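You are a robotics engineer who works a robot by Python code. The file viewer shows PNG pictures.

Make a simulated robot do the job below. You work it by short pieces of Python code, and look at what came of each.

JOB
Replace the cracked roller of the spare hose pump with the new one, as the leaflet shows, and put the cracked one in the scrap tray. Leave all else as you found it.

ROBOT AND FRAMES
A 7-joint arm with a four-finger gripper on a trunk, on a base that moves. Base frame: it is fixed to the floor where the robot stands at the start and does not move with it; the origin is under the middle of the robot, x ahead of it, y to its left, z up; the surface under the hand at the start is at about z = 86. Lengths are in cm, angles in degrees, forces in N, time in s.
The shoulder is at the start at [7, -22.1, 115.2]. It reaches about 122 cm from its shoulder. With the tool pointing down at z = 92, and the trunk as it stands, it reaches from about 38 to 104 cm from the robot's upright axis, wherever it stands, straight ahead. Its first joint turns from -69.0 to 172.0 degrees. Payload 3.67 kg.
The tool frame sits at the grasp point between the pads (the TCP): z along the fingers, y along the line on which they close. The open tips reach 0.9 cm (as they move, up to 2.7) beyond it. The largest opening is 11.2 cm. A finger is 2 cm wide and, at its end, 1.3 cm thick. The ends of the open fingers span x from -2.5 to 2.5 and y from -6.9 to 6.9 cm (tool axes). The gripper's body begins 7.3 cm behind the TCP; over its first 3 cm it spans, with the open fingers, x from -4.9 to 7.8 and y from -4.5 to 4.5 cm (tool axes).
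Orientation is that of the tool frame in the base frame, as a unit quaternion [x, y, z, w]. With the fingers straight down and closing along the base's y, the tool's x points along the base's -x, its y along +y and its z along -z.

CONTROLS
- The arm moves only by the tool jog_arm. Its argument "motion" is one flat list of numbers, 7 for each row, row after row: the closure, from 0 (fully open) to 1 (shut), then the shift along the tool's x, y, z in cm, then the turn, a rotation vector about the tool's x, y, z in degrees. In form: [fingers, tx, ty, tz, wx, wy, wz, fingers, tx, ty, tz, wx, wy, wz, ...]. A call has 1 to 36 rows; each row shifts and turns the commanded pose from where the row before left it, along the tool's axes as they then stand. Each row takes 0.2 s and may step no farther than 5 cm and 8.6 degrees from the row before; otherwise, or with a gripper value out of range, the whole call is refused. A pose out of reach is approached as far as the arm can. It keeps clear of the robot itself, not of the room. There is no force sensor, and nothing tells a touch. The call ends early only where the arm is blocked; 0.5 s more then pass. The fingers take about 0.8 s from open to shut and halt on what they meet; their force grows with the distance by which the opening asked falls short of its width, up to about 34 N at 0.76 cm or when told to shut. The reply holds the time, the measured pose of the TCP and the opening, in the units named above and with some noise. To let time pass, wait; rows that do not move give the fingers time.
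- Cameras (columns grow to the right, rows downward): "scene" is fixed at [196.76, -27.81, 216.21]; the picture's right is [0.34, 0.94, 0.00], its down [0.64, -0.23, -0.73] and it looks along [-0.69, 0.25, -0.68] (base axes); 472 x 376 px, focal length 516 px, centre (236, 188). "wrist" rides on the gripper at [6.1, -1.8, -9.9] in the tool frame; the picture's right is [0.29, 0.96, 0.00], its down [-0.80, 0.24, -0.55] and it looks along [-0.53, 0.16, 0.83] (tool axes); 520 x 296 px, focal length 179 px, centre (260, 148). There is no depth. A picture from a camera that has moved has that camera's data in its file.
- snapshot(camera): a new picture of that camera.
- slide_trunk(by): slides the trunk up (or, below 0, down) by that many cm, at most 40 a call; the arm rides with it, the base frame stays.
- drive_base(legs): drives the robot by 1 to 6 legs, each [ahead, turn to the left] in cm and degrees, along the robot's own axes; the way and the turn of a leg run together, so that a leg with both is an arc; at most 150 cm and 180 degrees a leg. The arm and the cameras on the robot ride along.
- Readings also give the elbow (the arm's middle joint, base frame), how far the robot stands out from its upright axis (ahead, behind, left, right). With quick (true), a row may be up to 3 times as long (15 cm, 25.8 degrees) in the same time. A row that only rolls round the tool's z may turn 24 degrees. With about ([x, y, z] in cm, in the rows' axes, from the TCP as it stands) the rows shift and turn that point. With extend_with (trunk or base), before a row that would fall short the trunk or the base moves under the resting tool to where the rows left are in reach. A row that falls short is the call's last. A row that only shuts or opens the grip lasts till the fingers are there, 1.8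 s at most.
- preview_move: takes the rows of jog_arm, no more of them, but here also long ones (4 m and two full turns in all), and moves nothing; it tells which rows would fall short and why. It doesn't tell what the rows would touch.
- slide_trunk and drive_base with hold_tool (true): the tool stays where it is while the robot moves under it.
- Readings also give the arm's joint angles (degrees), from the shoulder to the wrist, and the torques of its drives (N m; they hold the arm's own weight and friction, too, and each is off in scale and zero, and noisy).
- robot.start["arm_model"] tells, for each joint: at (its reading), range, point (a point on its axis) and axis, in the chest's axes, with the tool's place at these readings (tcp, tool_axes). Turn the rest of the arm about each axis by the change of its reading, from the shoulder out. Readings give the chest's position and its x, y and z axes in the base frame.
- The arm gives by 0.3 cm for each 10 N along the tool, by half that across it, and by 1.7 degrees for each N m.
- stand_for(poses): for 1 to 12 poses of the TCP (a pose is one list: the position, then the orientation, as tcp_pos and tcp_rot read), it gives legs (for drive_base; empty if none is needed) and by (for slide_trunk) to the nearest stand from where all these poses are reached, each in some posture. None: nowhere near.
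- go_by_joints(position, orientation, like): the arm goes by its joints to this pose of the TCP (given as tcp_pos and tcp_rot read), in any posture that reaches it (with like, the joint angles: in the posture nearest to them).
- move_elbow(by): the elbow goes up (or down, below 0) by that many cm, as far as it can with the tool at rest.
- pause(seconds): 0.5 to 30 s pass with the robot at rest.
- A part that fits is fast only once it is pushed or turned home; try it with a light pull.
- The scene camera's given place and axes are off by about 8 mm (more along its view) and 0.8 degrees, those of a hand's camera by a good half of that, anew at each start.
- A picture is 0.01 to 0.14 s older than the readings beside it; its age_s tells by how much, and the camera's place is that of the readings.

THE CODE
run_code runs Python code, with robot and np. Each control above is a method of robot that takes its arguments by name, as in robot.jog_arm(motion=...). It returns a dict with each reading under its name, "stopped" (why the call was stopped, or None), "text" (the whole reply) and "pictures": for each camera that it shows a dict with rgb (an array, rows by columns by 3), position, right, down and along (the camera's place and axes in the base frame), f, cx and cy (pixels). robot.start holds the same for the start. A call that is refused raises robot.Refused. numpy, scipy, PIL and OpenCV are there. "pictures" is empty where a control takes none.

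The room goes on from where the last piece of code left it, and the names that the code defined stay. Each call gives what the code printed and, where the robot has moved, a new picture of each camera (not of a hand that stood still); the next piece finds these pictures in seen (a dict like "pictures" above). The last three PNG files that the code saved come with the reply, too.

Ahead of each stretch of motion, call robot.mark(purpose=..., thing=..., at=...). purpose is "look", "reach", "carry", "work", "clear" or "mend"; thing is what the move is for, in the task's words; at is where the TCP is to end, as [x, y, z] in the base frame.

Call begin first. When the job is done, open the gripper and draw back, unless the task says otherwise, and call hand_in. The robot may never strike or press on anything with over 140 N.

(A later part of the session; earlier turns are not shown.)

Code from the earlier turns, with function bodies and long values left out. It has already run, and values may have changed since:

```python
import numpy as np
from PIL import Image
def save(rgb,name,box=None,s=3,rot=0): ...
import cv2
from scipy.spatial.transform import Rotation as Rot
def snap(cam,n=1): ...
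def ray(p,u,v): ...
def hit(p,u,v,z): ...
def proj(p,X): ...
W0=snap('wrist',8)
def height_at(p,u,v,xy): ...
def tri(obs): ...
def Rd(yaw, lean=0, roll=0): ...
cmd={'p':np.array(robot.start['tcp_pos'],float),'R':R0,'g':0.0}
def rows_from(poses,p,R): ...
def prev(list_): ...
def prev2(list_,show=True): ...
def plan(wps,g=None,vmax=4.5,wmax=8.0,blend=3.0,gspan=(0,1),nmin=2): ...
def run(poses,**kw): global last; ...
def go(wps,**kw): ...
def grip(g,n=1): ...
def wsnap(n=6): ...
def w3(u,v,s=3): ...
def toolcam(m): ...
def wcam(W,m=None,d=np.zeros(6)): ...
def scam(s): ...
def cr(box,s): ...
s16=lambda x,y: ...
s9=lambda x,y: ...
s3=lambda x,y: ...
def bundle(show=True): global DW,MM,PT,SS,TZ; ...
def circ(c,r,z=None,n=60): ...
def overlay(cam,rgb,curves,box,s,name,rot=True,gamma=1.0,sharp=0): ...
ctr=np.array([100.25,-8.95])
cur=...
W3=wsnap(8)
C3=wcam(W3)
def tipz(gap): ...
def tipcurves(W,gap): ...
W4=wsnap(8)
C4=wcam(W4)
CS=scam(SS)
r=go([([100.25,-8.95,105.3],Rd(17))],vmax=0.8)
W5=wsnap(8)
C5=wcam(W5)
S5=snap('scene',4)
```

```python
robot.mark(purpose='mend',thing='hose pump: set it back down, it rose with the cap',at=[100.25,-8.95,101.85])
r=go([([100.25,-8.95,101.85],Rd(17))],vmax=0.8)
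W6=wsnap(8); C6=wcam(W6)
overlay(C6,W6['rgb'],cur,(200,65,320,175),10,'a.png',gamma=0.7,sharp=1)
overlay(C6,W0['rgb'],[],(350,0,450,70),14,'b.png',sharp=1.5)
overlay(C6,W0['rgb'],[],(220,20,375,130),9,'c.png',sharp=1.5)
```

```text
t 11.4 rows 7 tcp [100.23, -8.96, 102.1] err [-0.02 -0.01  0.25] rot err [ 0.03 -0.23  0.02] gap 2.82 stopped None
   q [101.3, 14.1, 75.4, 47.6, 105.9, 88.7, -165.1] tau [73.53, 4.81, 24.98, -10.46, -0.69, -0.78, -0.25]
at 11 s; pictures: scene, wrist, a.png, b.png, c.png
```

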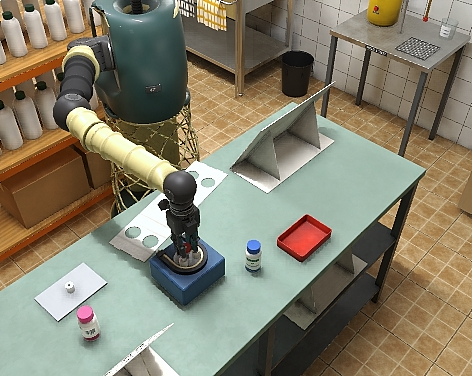

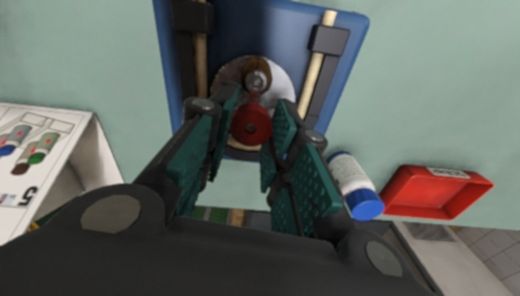

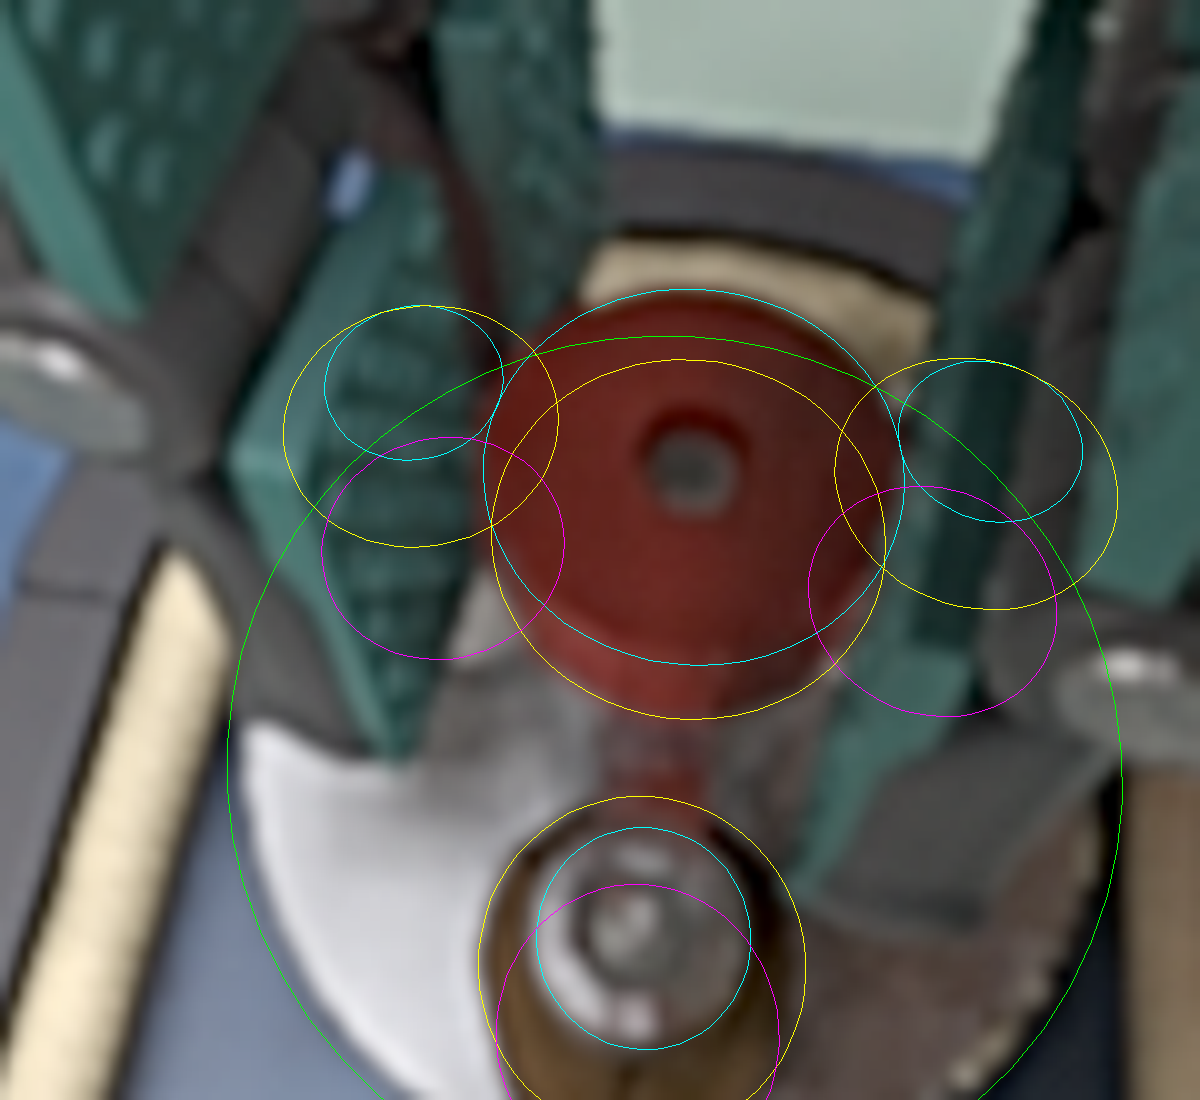

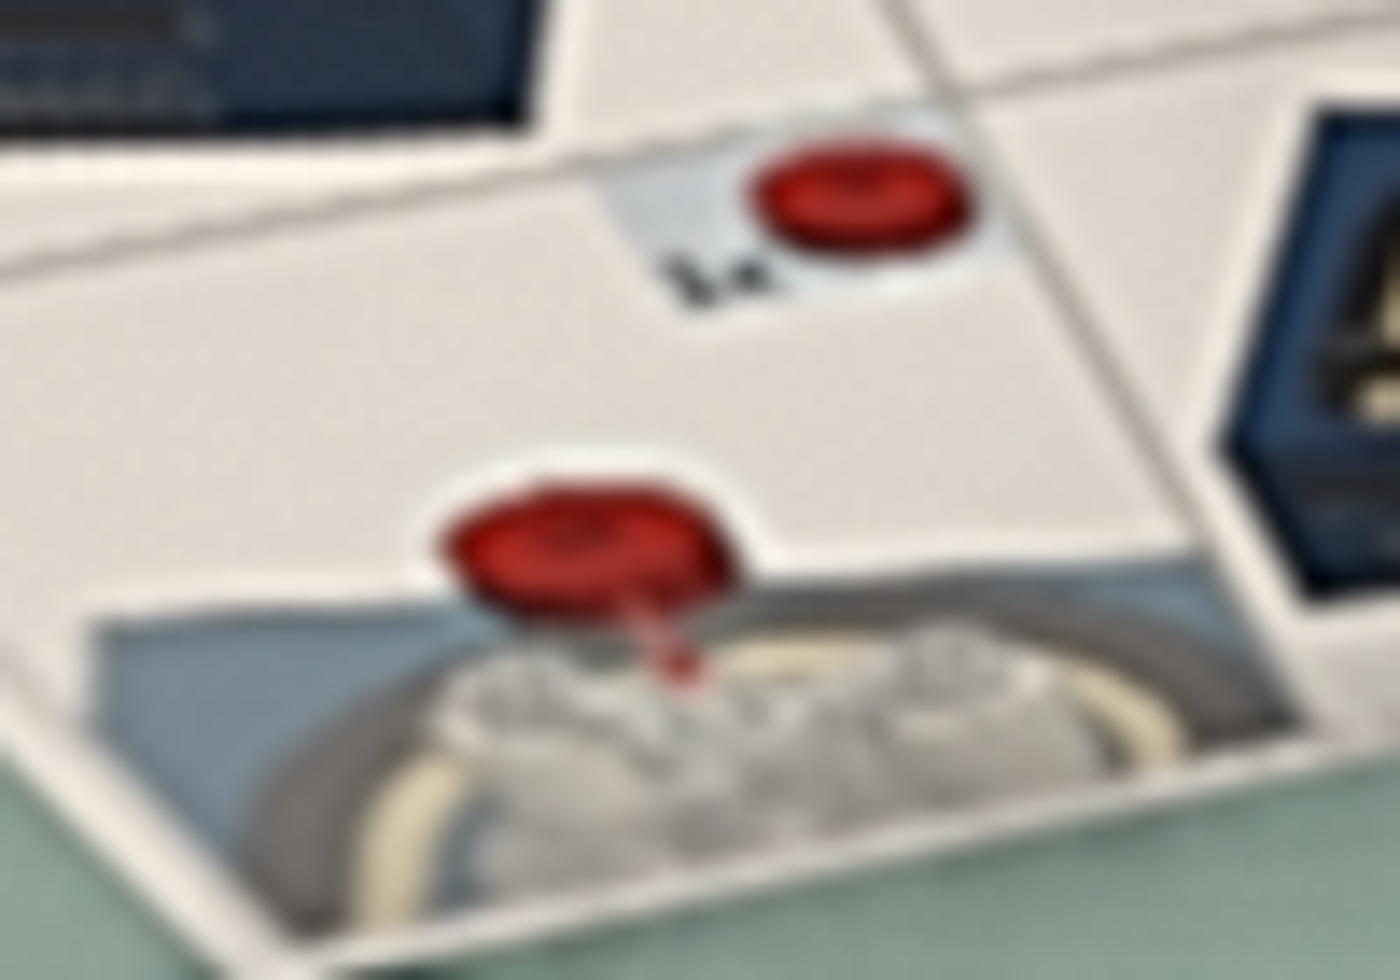

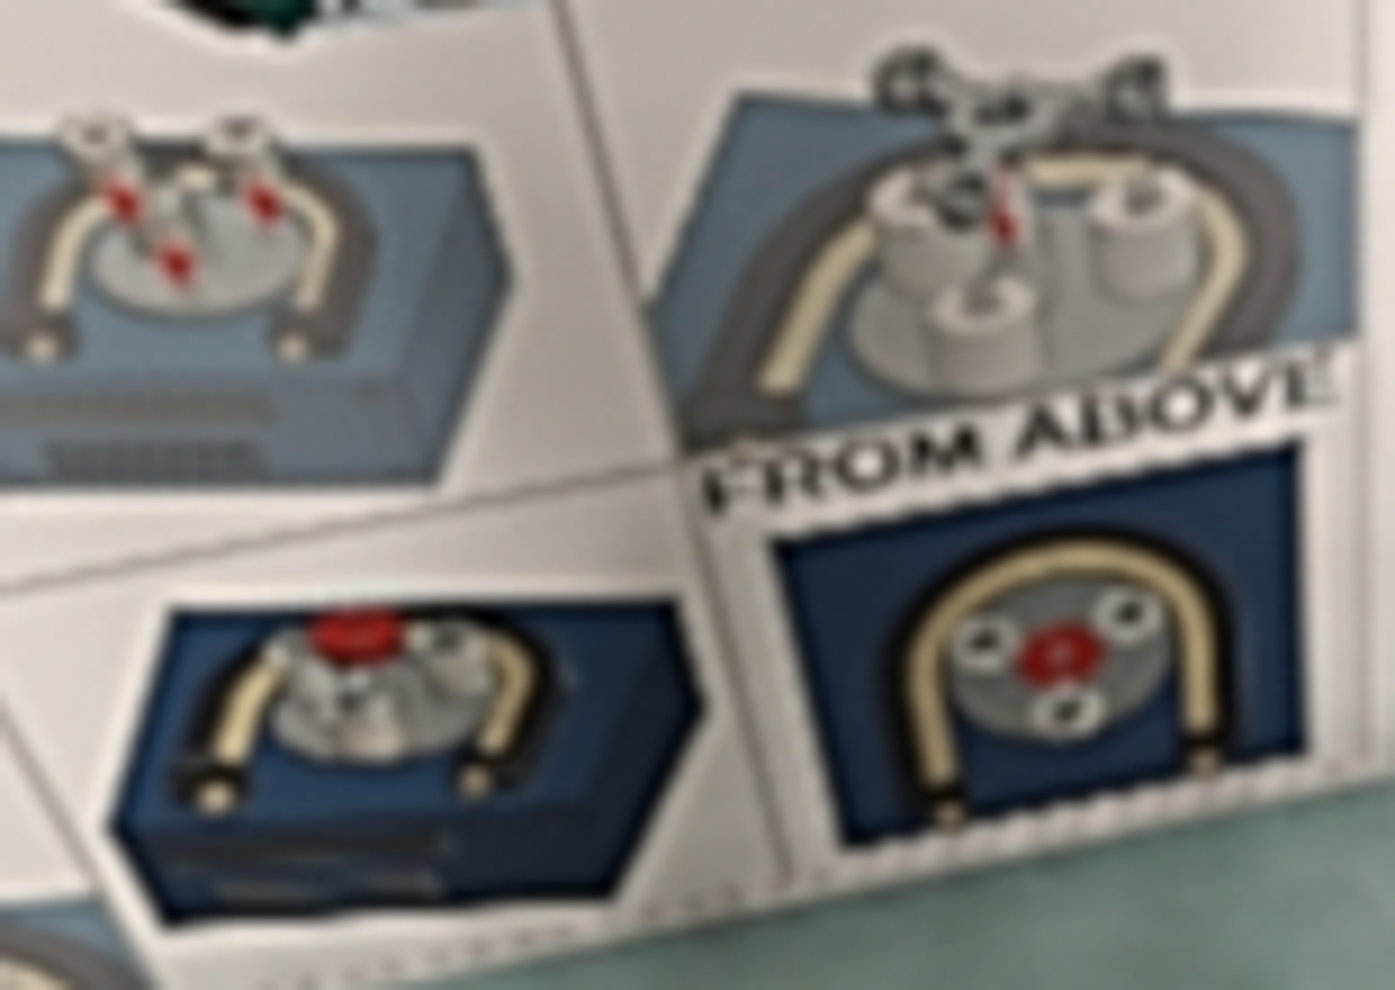

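```python
def yaw_of(R):
    x=R.apply([-1,0,0]); return np.degrees(np.arctan2(x[1],x[0]))
def roll_poses(deg,step=22,dz=0,g=None,p=None,R=None):
    p=cmd['p'] if p is None else p; R=cmd['R'] if R is None else R; g=cmd['g'] if g is None else g
    n=2
    while True:
        w=np.array([min(1,(i+0.8)/1.8,(n-i-0.2)/1.8) for i in range(n)])
        if abs(deg)*w.max()/w.sum()<=step: break
        n+=1
    f=np.cumsum(w)/w.sum()
    return [(p+np.array([0,0,dz*k]),Rot.from_euler('z',deg*k,degrees=True)*R,g) for k in f]
robot.mark(purpose='reach',thing='red cap: new grip to turn it loose',at=[100.25,-8.95,101.85])
r=run([(cmd['p'],cmd['R'],0.62)]+roll_poses(-180,g=0.62))
W7=wsnap(8); C7=wcam(W7)
overlay(C7,W7['rgb'],cur+tipcurves(W7,r['finger_gap']),(200,65,320,175),10,'a.png',gamma=0.7,sharp=1)
```

```text
t 14.4 rows 11 tcp [100.28, -9.05, 101.88] err [ 0.03 -0.1   0.03] rot err [0.11 0.02 0.02] gap 4.28 stopped None
   q [106.0, 12.2, 62.1, 47.3, 118.2, 83.6, 12.7] tau [56.03, 1.81, 15.11, -8.29, -0.18, 0.02, -0.09]
at 14 s; pictures: scene, wrist, a.png
```

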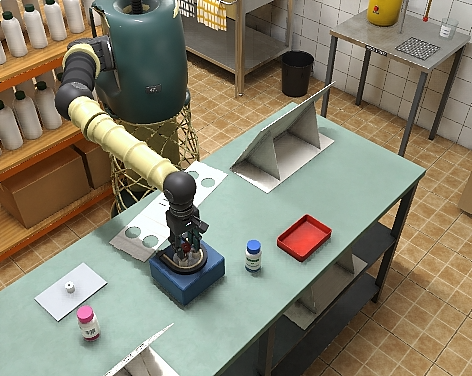

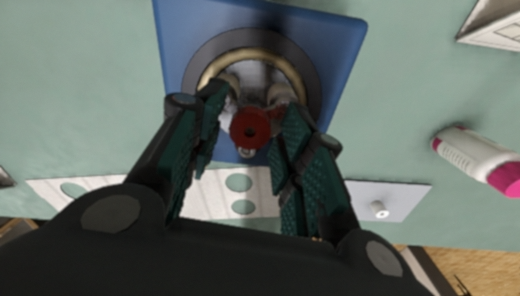

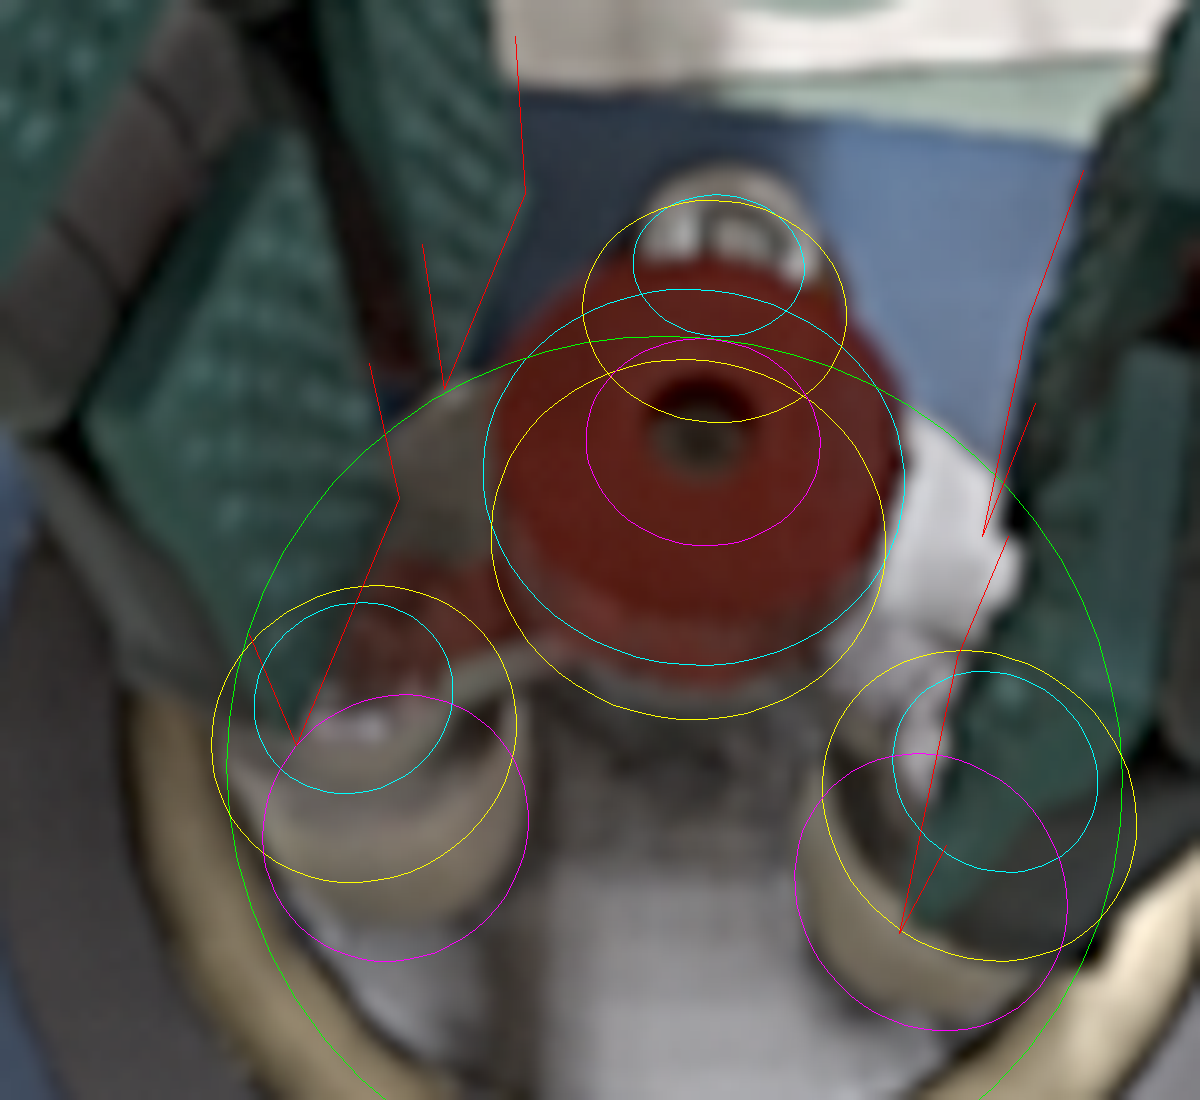

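```python
pc=np.array([100.12,-9.0,101.85])
r=run([(pc,cmd['R'],0.85)])
W8=wsnap(6)
robot.mark(purpose='work',thing='red cap: turn it loose',at=pc.tolist())
r=run(roll_poses(40,step=10))
W9=wsnap(8); C9=wcam(W9)
overlay(C9,W9['rgb'],cur,(200,65,320,175),10,'a.png',gamma=0.7,sharp=1)
def ortho(cam,z,c,half=10,s=40,gamma=0.7):
    # view from above: up = base +x, left = base +y
    g=(np.arange(int(2*half*s))+.5)/s-half
    X=np.stack(np.broadcast_arrays(c[0]-g[:,None],c[1]-g[None,:],z),-1)
    uv=proj(cam,X.reshape(-1,3)).reshape(len(g),len(g),2).astype(np.float32)-0.5
    a=cv2.remap(np.asarray(cam['rgb'],np.float32),uv[...,0],uv[...,1],cv2.INTER_CUBIC)
    return (255*(np.clip(a,0,255)/255)**gamma).astype(np.uint8)
Image.fromarray(np.hstack([ortho(wcam(W),94.7,ctr,12,25) for W in (W8,W9)])).save('b.png')
```

```text
t 15.0 rows 1 tcp [100.23, -9.08, 101.88] err [ 0.11 -0.08  0.03] rot err [ 0.11  0.02 -0.09] gap 2.79 stopped None
   q [106.1, 12.3, 62.1, 47.5, 118.2, 83.6, 12.9] tau [55.17, 0.49, 17.71, -8.27, 0.03, 0.09, -0.03]
t 17.0 rows 6 tcp [99.99, -8.9, 101.8] err [-0.13  0.1  -0.05] rot err [ 0.2   0.11 -0.28] gap 2.79 stopped None
   q [104.7, 12.9, 65.9, 47.5, 114.7, 85.0, -26.4] tau [55.13, 5.81, 14.93, -9.27, -1.41, -0.29, -0.15]
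at 17 s; pictures: scene, wrist, a.png, b.png
```

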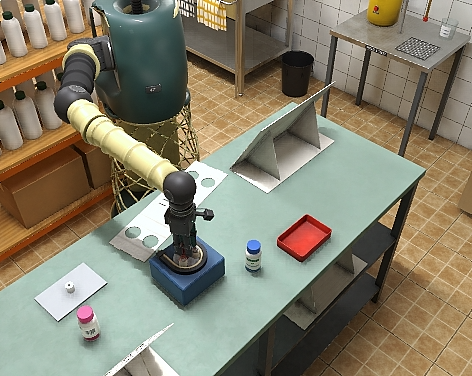

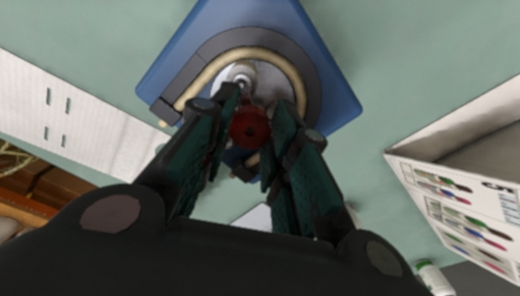

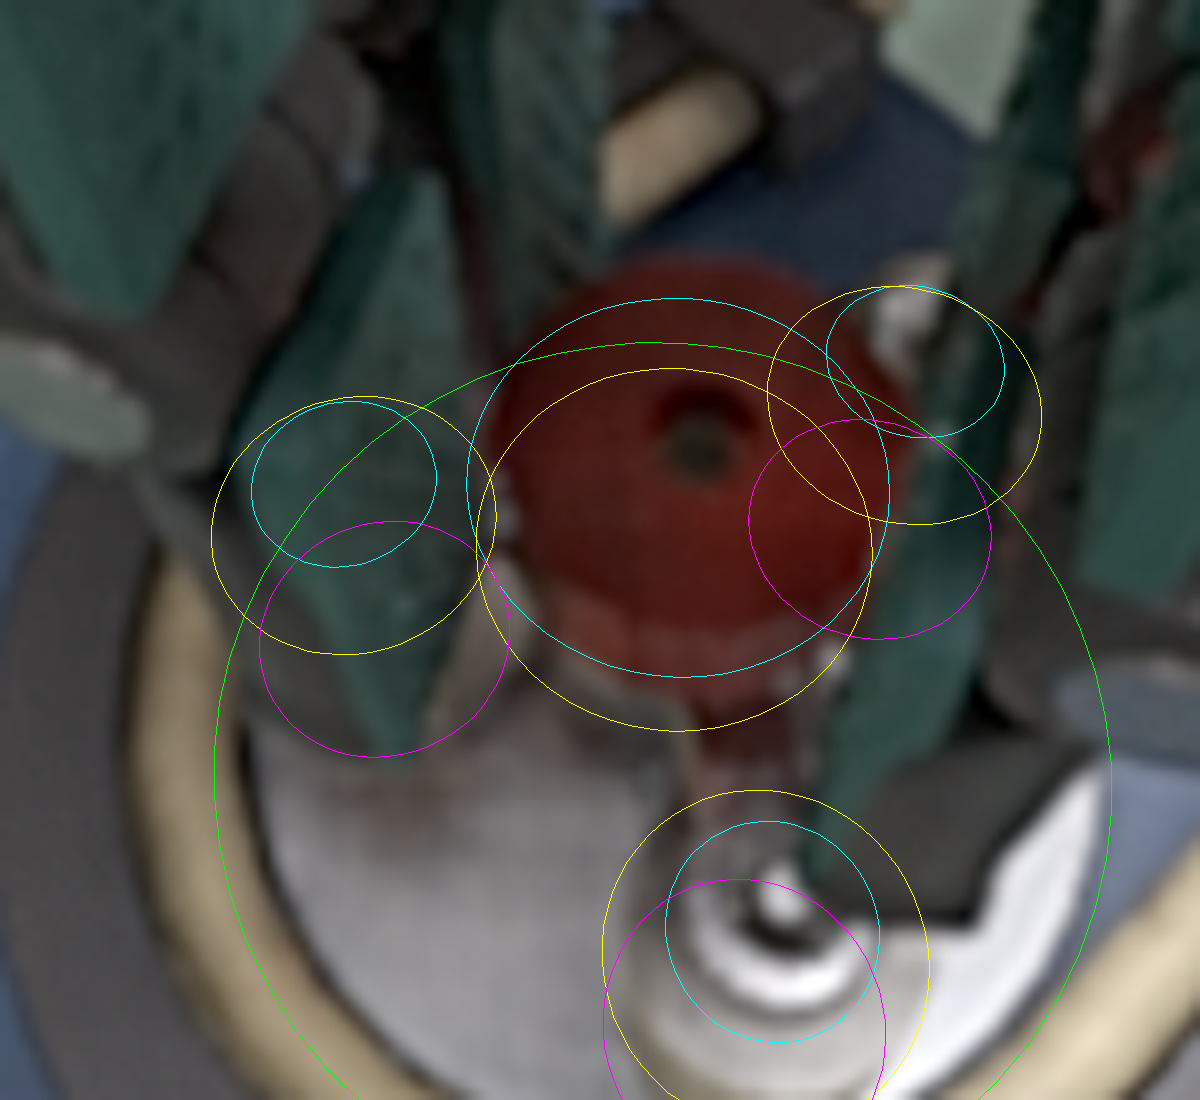

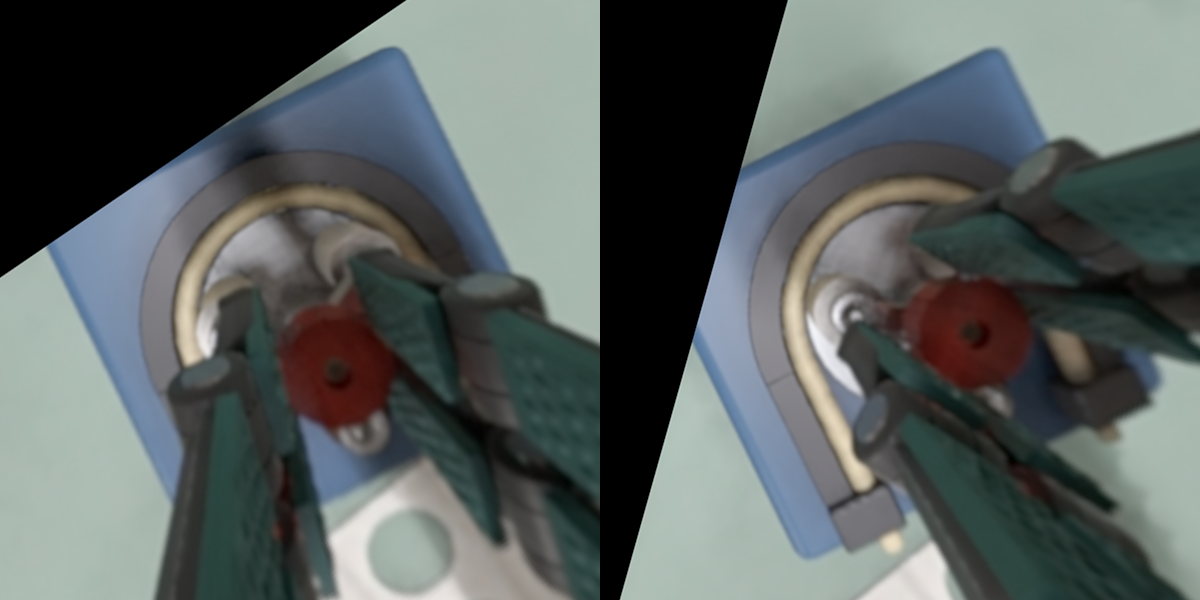

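```python
r=run(roll_poses(138,step=20))
W10=wsnap(8); C10=wcam(W10)
ims=[]
for W in (W6,W8,W9,W10):
    overlay(C10,W['rgb'],[],(228,70,274,150),9,'t.png',gamma=0.6,sharp=1); ims.append(np.array(Image.open('t.png')))
Image.fromarray(np.hstack(ims)).save('t.png')
overlay(C10,W10['rgb'],cur,(200,65,320,175),10,'a.png',gamma=0.7,sharp=1)
```

```text
t 19.2 rows 9 tcp [100.03, -9.06, 101.93] err [-0.09 -0.06  0.08] rot err [-0.14  0.21  0.06] gap 2.79 stopped None
   q [101.2, 14.0, 74.9, 47.6, 106.3, 88.7, -163.2] tau [54.95, 1.74, 17.93, -7.21, -1.16, -1.19, -0.14]
at 19 s; pictures: scene, wrist, t.png, a.png
```

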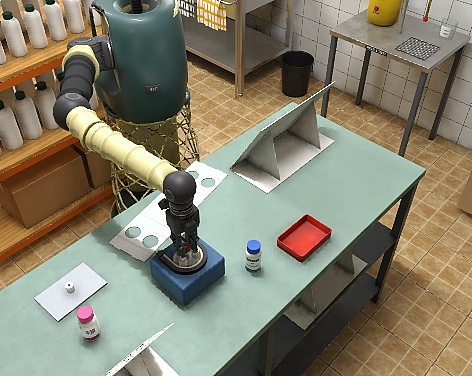

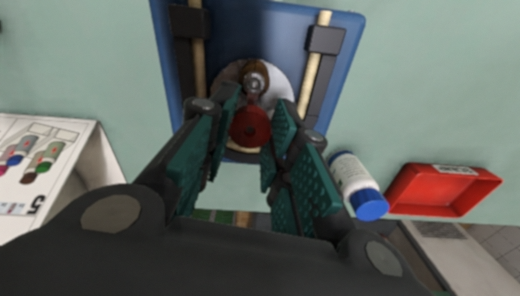

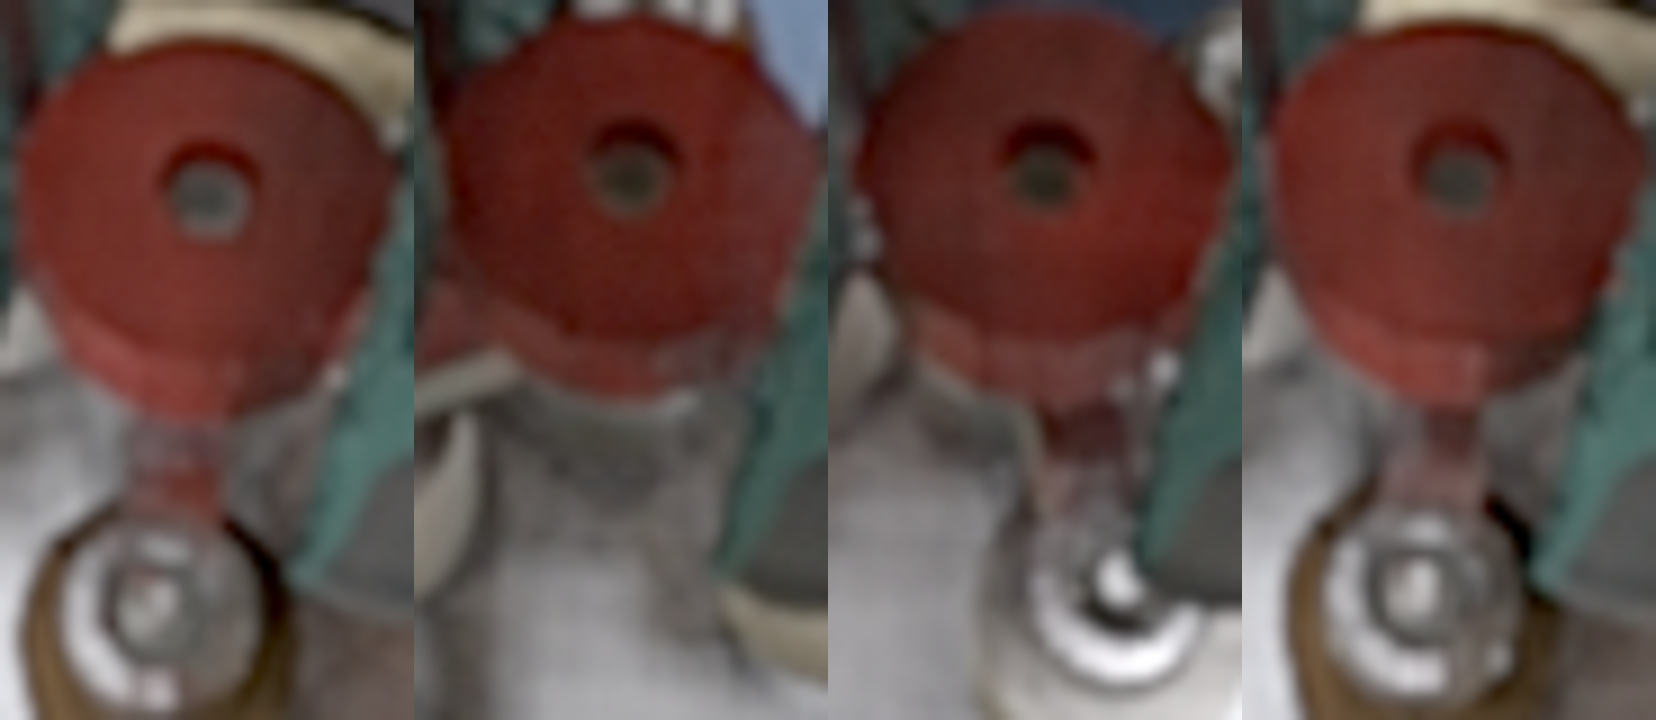

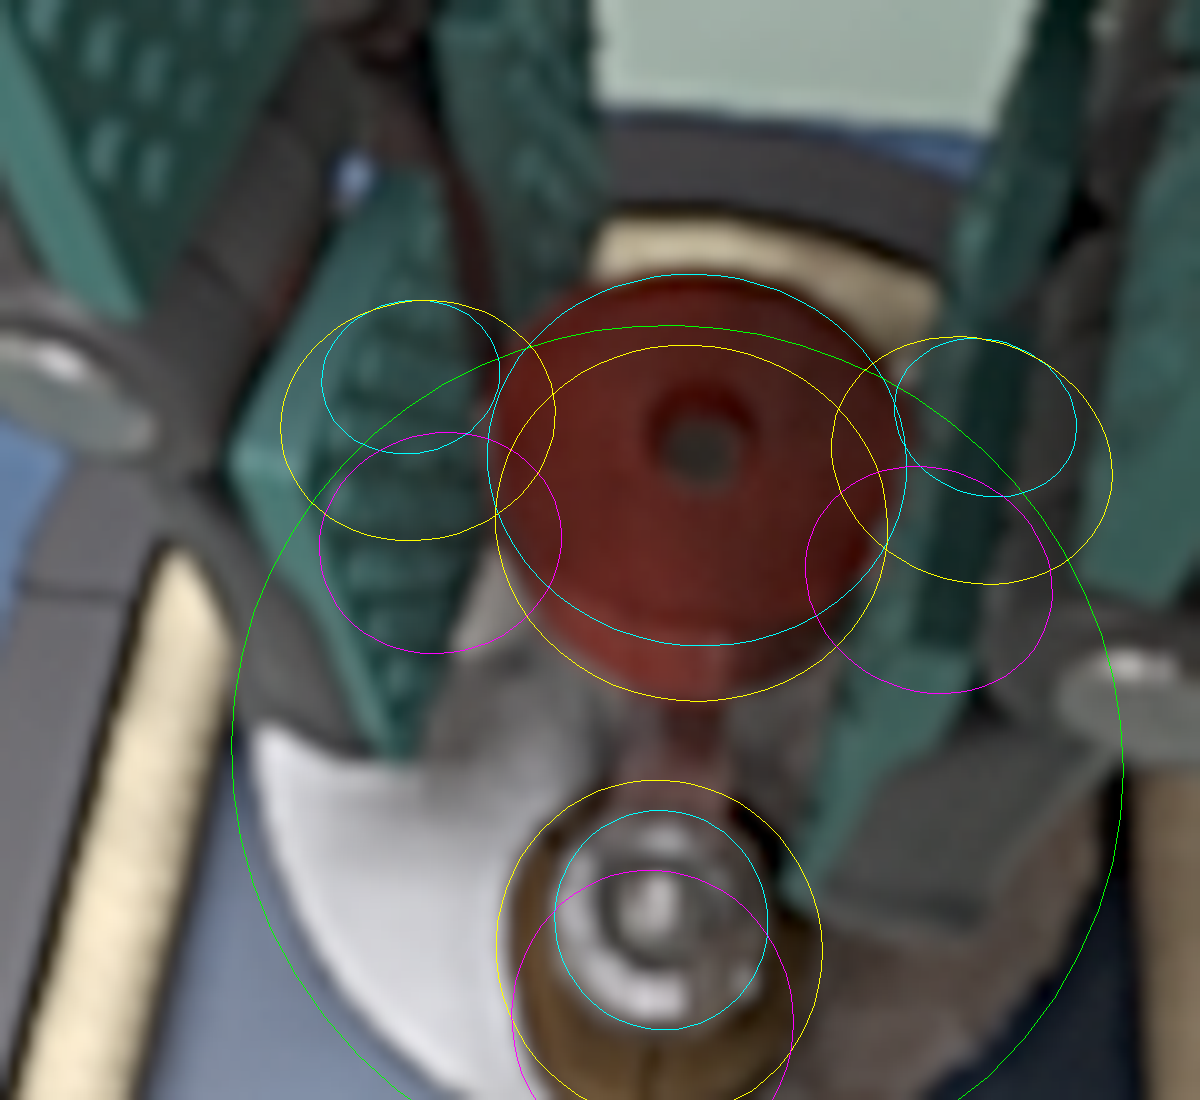

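```python
def holefit(W,show=True):
    a=W['rgb'][118:142,238:262].astype(float)
    # grey shaft end: green channel over red
    q=a[...,1]/(a[...,0]+8); q=np.clip(q-np.median(q)-0.12,0,None); q[:3]=0;q[-3:]=0;q[:,:4]=0;q[:,-4:]=0
    yy,xx=np.mgrid[118:142,238:262]+.5
    sc=np.array([(q*xx).sum(),(q*yy).sum()])/q.sum()
    rr=a[...,0]; col=rr[:,int(sc[0])-238-1:int(sc[0])-238+2].mean(1); gg=a[...,1][:,int(sc[0])-238-1:int(sc[0])-238+2].mean(1)
    if show: print(sc.round(2),round(q.sum(),1),'\n R',col.round(0)[4:22],'\n G',gg.round(0)[4:22])
for W in (W4,W6,W8,W9,W10): holefit(W)
robot.mark(purpose='work',thing='red cap: light pull to see if it is free',at=(pc+[0,0,0.7]).tolist())
r=go([(pc+[0,0,0.7],cmd['R'])],vmax=0.4)
W11=wsnap(8); holefit(W11)
ims=[]
for W in (W10,W11):
    overlay(C10,W['rgb'],[],(215,50,295,150),9,'t.png',gamma=0.6,sharp=1); ims.append(np.array(Image.open('t.png')))
Image.fromarray(np.hstack(ims)).save('t.png')
```

```text
[250.77 127.33] 6.5 
 R [55. 51. 45. 37. 29. 25. 25. 27. 30. 32. 34. 38. 46. 56. 59. 58. 57. 56.] 
 G [18. 22. 25. 25. 22. 19. 18. 18. 16. 11.  6.  5.  9. 15. 17. 16. 16. 16.]
[250.46 127.32] 10.7 
 R [57. 56. 53. 45. 36. 32. 32. 34. 36. 37. 37. 41. 51. 59. 62. 61. 61. 61.] 
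 G [19. 26. 34. 34. 30. 27. 26. 26. 22. 15.  7.  5. 11. 16. 17. 16. 16. 17.]
[250.   129.36] 5.4 
 R [43. 43. 42. 40. 36. 30. 23. 19. 19. 20. 22. 22. 20. 21. 28. 39. 44. 45.] 
 G [ 8.  9.  9. 13. 16. 17. 14. 12. 11. 11.  9.  6.  2.  1.  3.  7.  8.  8.]
[250.51 129.94] 1.8 
 R [52. 53. 52. 48. 40. 29. 21. 18. 18. 19. 19. 17. 16. 18. 26. 35. 38. 39.] 
 G [11. 12. 13. 14. 15. 14. 12. 11. 11. 11.  9.  5.  1.  1.  4.  9. 11. 11.]
[249.6  129.16] 3.8 
 R [52. 52. 50. 46. 40. 31. 26. 25. 25. 27. 30. 32. 33. 36. 39. 43. 45. 46.] 
 G [16. 16. 17. 20. 21. 20. 19. 18. 18. 16. 13.  8.  5.  5.  7. 10. 12. 12.]
t 19.7 rows 2 tcp [100.06, -9.05, 101.94] err [-0.06 -0.05 -0.61] rot err [-0.1   0.8   0.06] gap 2.79 stopped None
   q [101.2, 13.8, 74.9, 47.1, 106.5, 89.2, -163.4] tau [66.52, 1.46, 22.23, -8.02, -1.02, -1.74, -0.18]
[249.7  129.27] 4.1 
 R [51. 50. 48. 44. 37. 29. 25. 24. 24. 26. 27. 27. 28. 31. 36. 42. 45. 46.] 
 G [14. 14. 16. 18. 19. 19. 18. 18. 18. 16. 12.  7.  4.  4.  7. 11. 13. 14.]
at 20 s; pictures: scene, wrist, t.png
```

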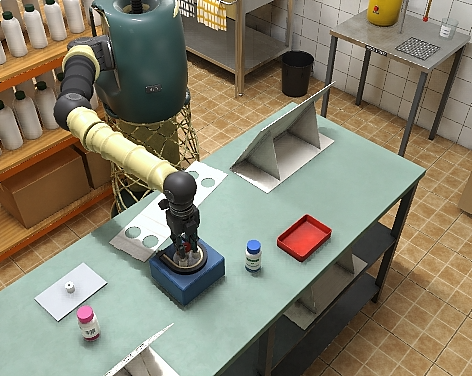

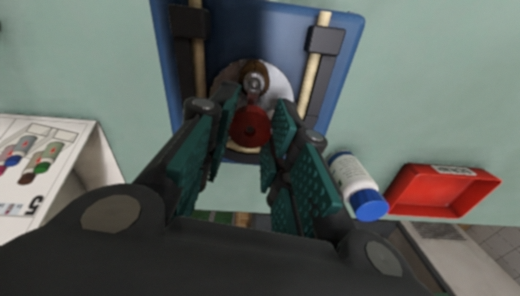

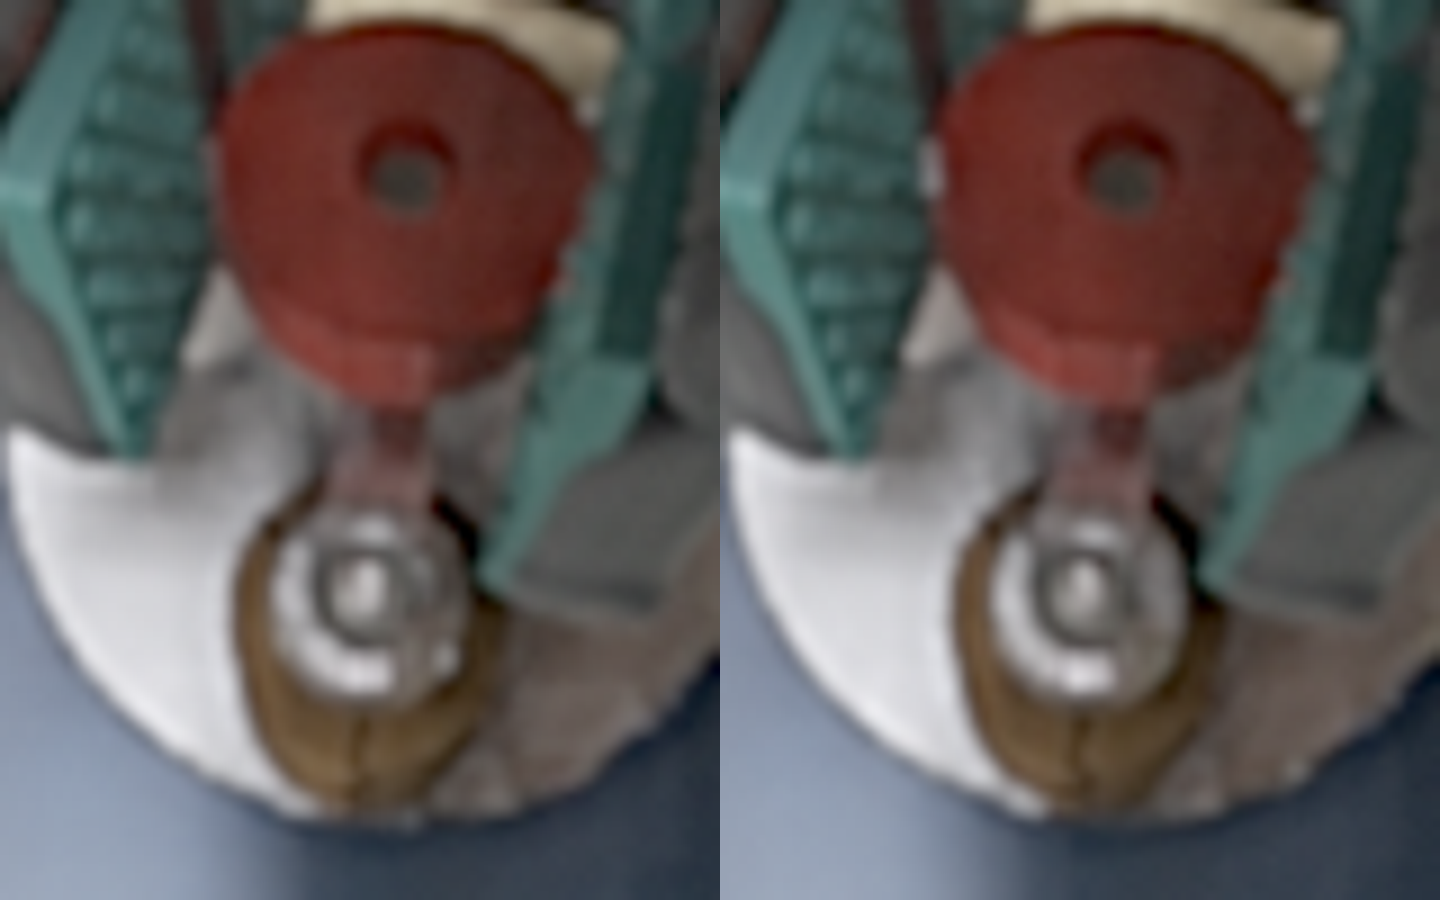

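```python
r=run([(pc+[0,0,1.0],cmd['R'],cmd['g']),(pc+[0,0,1.3],cmd['R'],cmd['g']),(pc+[0,0,1.3],cmd['R'],cmd['g']),(pc+[0,0,1.3],cmd['R'],cmd['g'])])
W12=wsnap(8); holefit(W12)
ims=[]
for W in (W10,W12):
    overlay(C10,W['rgb'],[],(215,50,295,150),9,'t.png',gamma=0.6,sharp=1); ims.append(np.array(Image.open('t.png')))
Image.fromarray(np.hstack(ims)).save('t.png')
```

```text
t 20.6 rows 4 tcp [100.12, -9.16, 102.09] err [ 0.   -0.16 -1.06] rot err [-0.22  0.78  0.06] gap 2.79 stopped None
   q [101.3, 13.8, 74.9, 47.2, 106.5, 89.4, -163.4] tau [73.42, 2.34, 24.64, -8.99, -1.37, -1.06, -0.01]
[249.68 129.32] 3.7 
 R [54. 53. 51. 46. 38. 30. 25. 24. 24. 26. 27. 29. 31. 34. 39. 44. 47. 48.] 
 G [15. 16. 17. 18. 19. 18. 18. 18. 17. 16. 12.  7.  5.  5.  8. 12. 14. 14.]
at 21 s; pictures: scene, wrist, t.png
```

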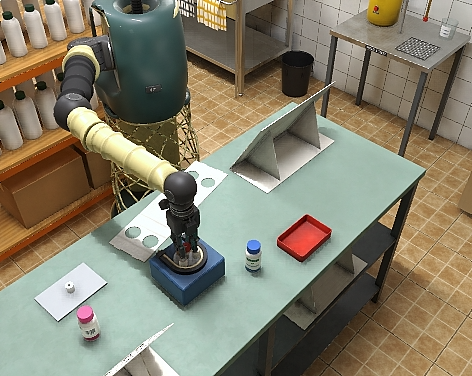

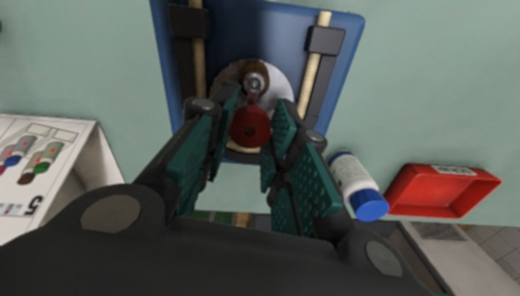

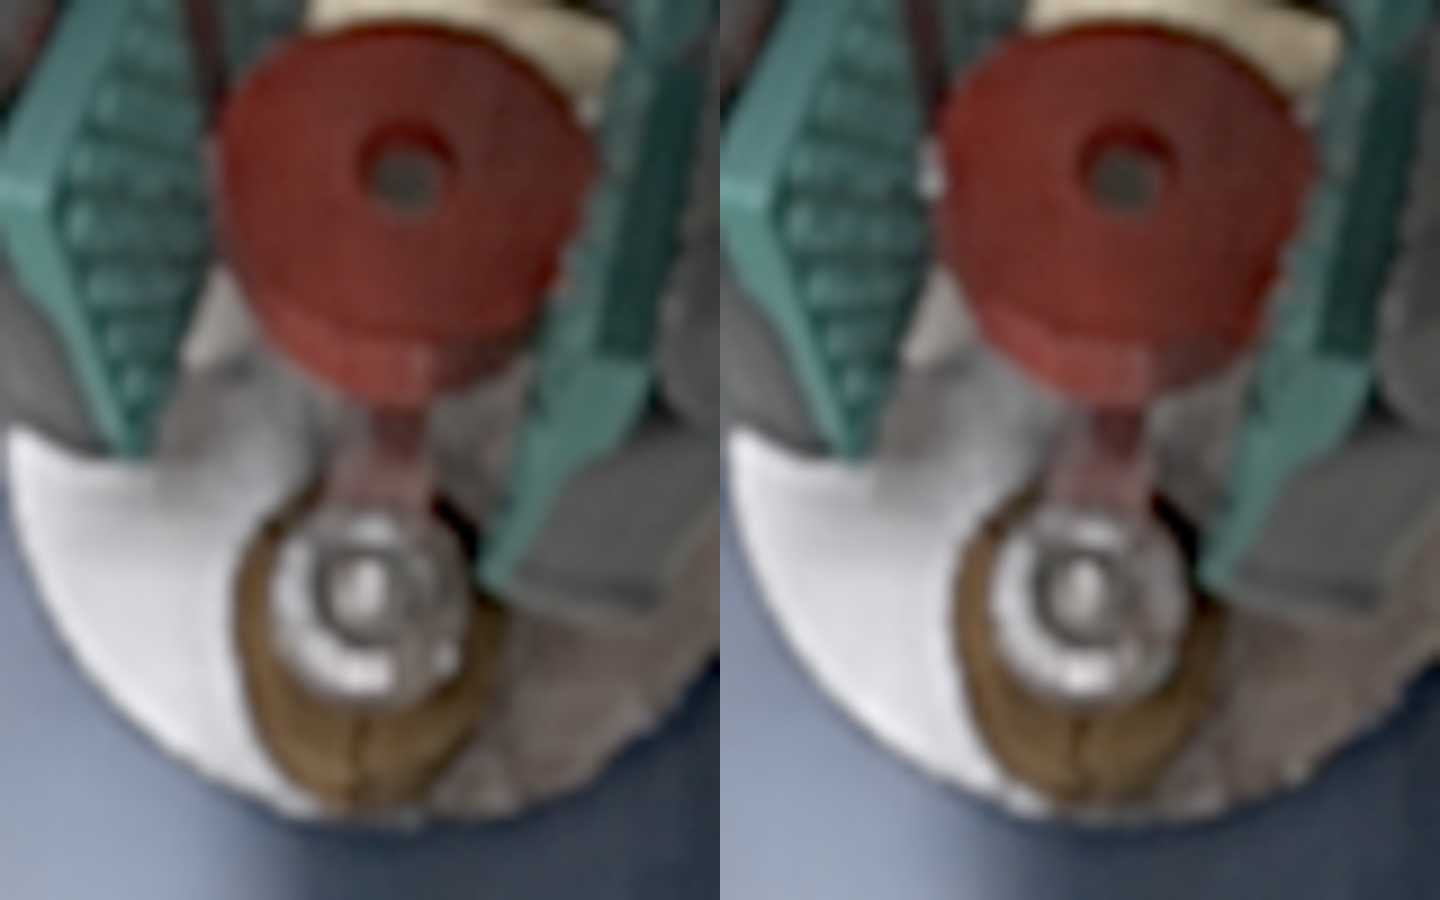

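```python
Ws=[W3,W4,W5,W6,W7,W8,W9,W10,W11,W12]
ims=[]
for W in Ws:
    a=W['rgb'][116:142,238:262].astype(np.float32); a=a/np.median(a[...,0])*150
    ims.append(np.array(Image.fromarray(np.clip(a,0,255).astype(np.uint8)).resize((24*13,26*13),Image.BICUBIC).rotate(180)))
Image.fromarray(np.vstack([np.hstack(ims[:5]),np.hstack(ims[5:])])).save('a.png')
def edgefit(W,z0=100.05):
    cam=wcam(W); a=W['rgb'].astype(np.float32)
    red=(a[...,0]-a[...,1])/(a[...,0]+a[...,1]+6)
    col=red[:,248:254].mean(1)
    return col
for W in (W3,W4,W6,W10,W12):
    c=edgefit(W); print(c[100:108].round(2),c[142:152].round(2))
ims=[]
for W in (W4,W10,W6,W12):
    ims.append(ortho(wcam(W),98.4,ctr+[-1,0],5,60))
Image.fromarray(np.vstack([np.hstack(ims[:2]),np.hstack(ims[2:])])).save('b.png')
```

```text
[0.41 0.43 0.46 0.47 0.47 0.49 0.51 0.51] [0.52 0.51 0.5  0.46 0.26 0.1  0.06 0.05 0.05 0.05]
[0.35 0.4  0.43 0.44 0.46 0.49 0.49 0.49] [0.51 0.5  0.46 0.28 0.12 0.07 0.05 0.05 0.05 0.06]
[0.24 0.25 0.31 0.39 0.47 0.5  0.51 0.5 ] [0.53 0.52 0.46 0.27 0.12 0.07 0.06 0.06 0.07 0.08]
[0.26 0.27 0.28 0.33 0.38 0.4  0.43 0.45] [0.53 0.53 0.52 0.51 0.45 0.23 0.09 0.05 0.04 0.05]
[0.28 0.29 0.31 0.34 0.37 0.37 0.39 0.41] [0.52 0.52 0.52 0.51 0.45 0.22 0.09 0.05 0.05 0.05]
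at 21 s; pictures: a.png, b.png
```

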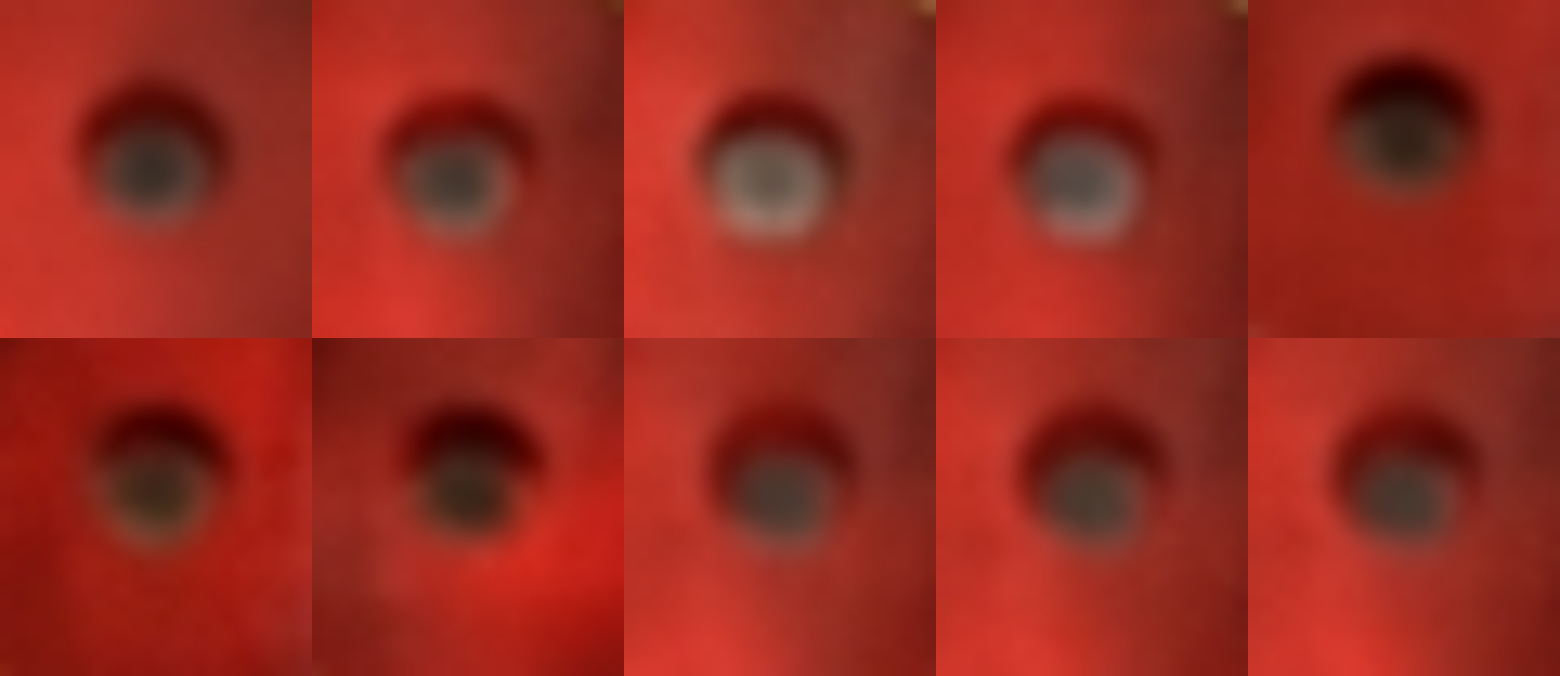

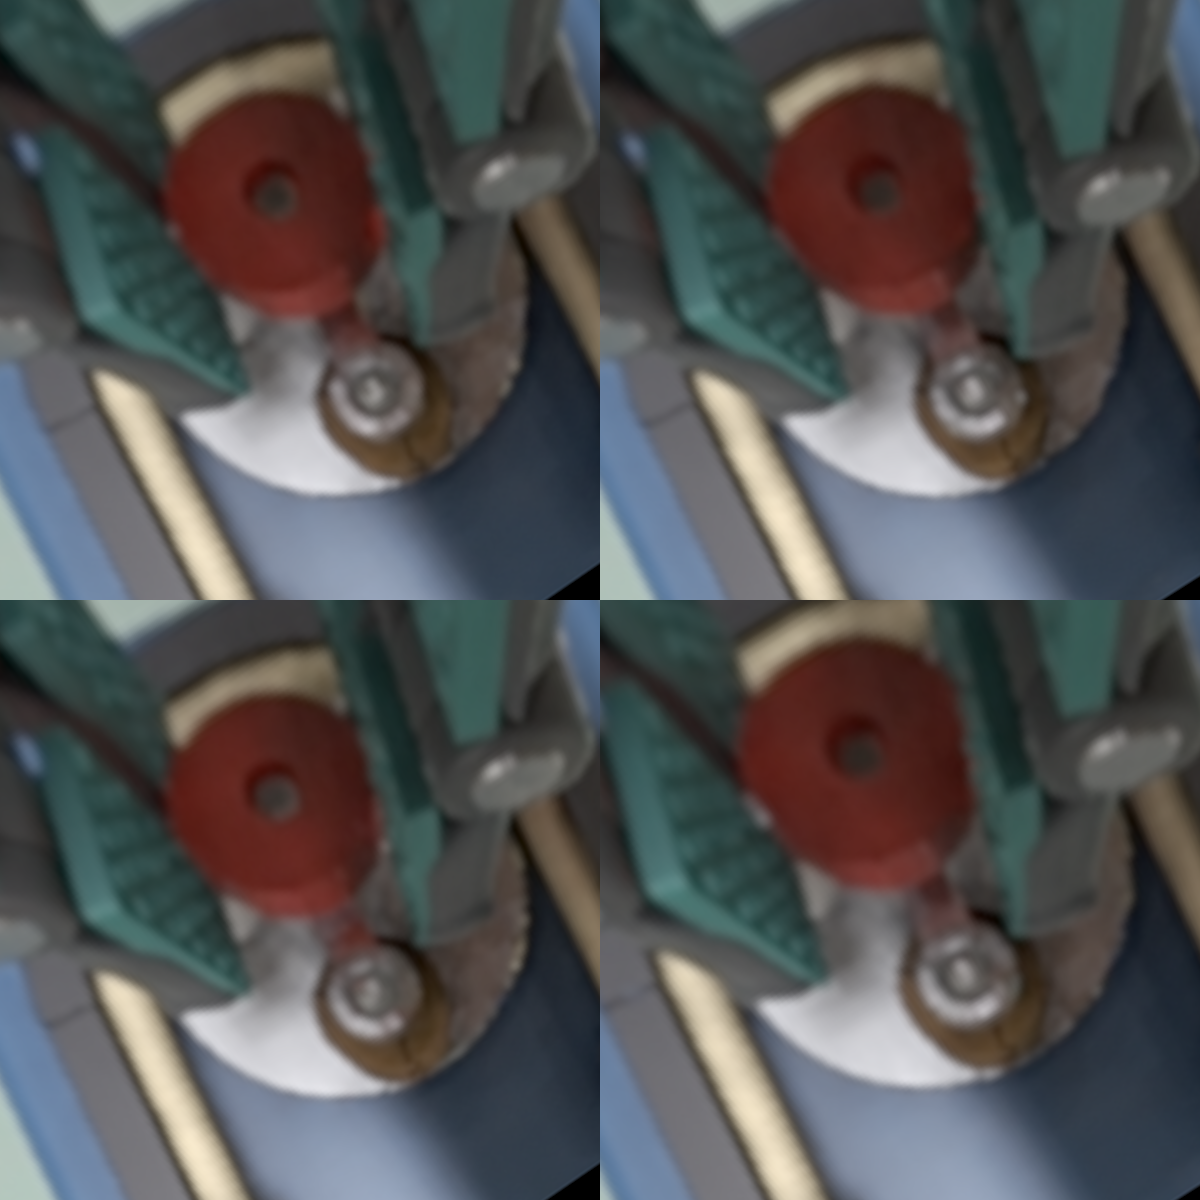

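```python
TURNED=178
pc=np.array([100.15,-9.0,102.0])
robot.mark(purpose='work',thing='red cap: unscrew it',at=pc.tolist())
r=run([(pc+[0,0,0.4],cmd['R'],0.85),(pc,cmd['R'],0.85),(pc,cmd['R'],0.62)]+roll_poses(-325,step=23.5,g=0.62,p=pc))
W13=wsnap(6)
overlay(wcam(W13),W13['rgb'],cur,(200,65,320,175),7,'a.png',gamma=0.7,sharp=1)
```

```text
t 25.0 rows 18 tcp [100.0, -9.08, 101.89] err [-0.15 -0.08 -0.11] rot err [ 0.15 -0.06 -0.2 ] gap 4.27 stopped None
   q [111.5, 8.6, 45.6, 47.8, 134.2, 77.8, 155.8] tau [56.26, 3.42, 14.14, -12.21, -0.53, -0.26, -0.03]
at 25 s; pictures: scene, wrist, a.png
```

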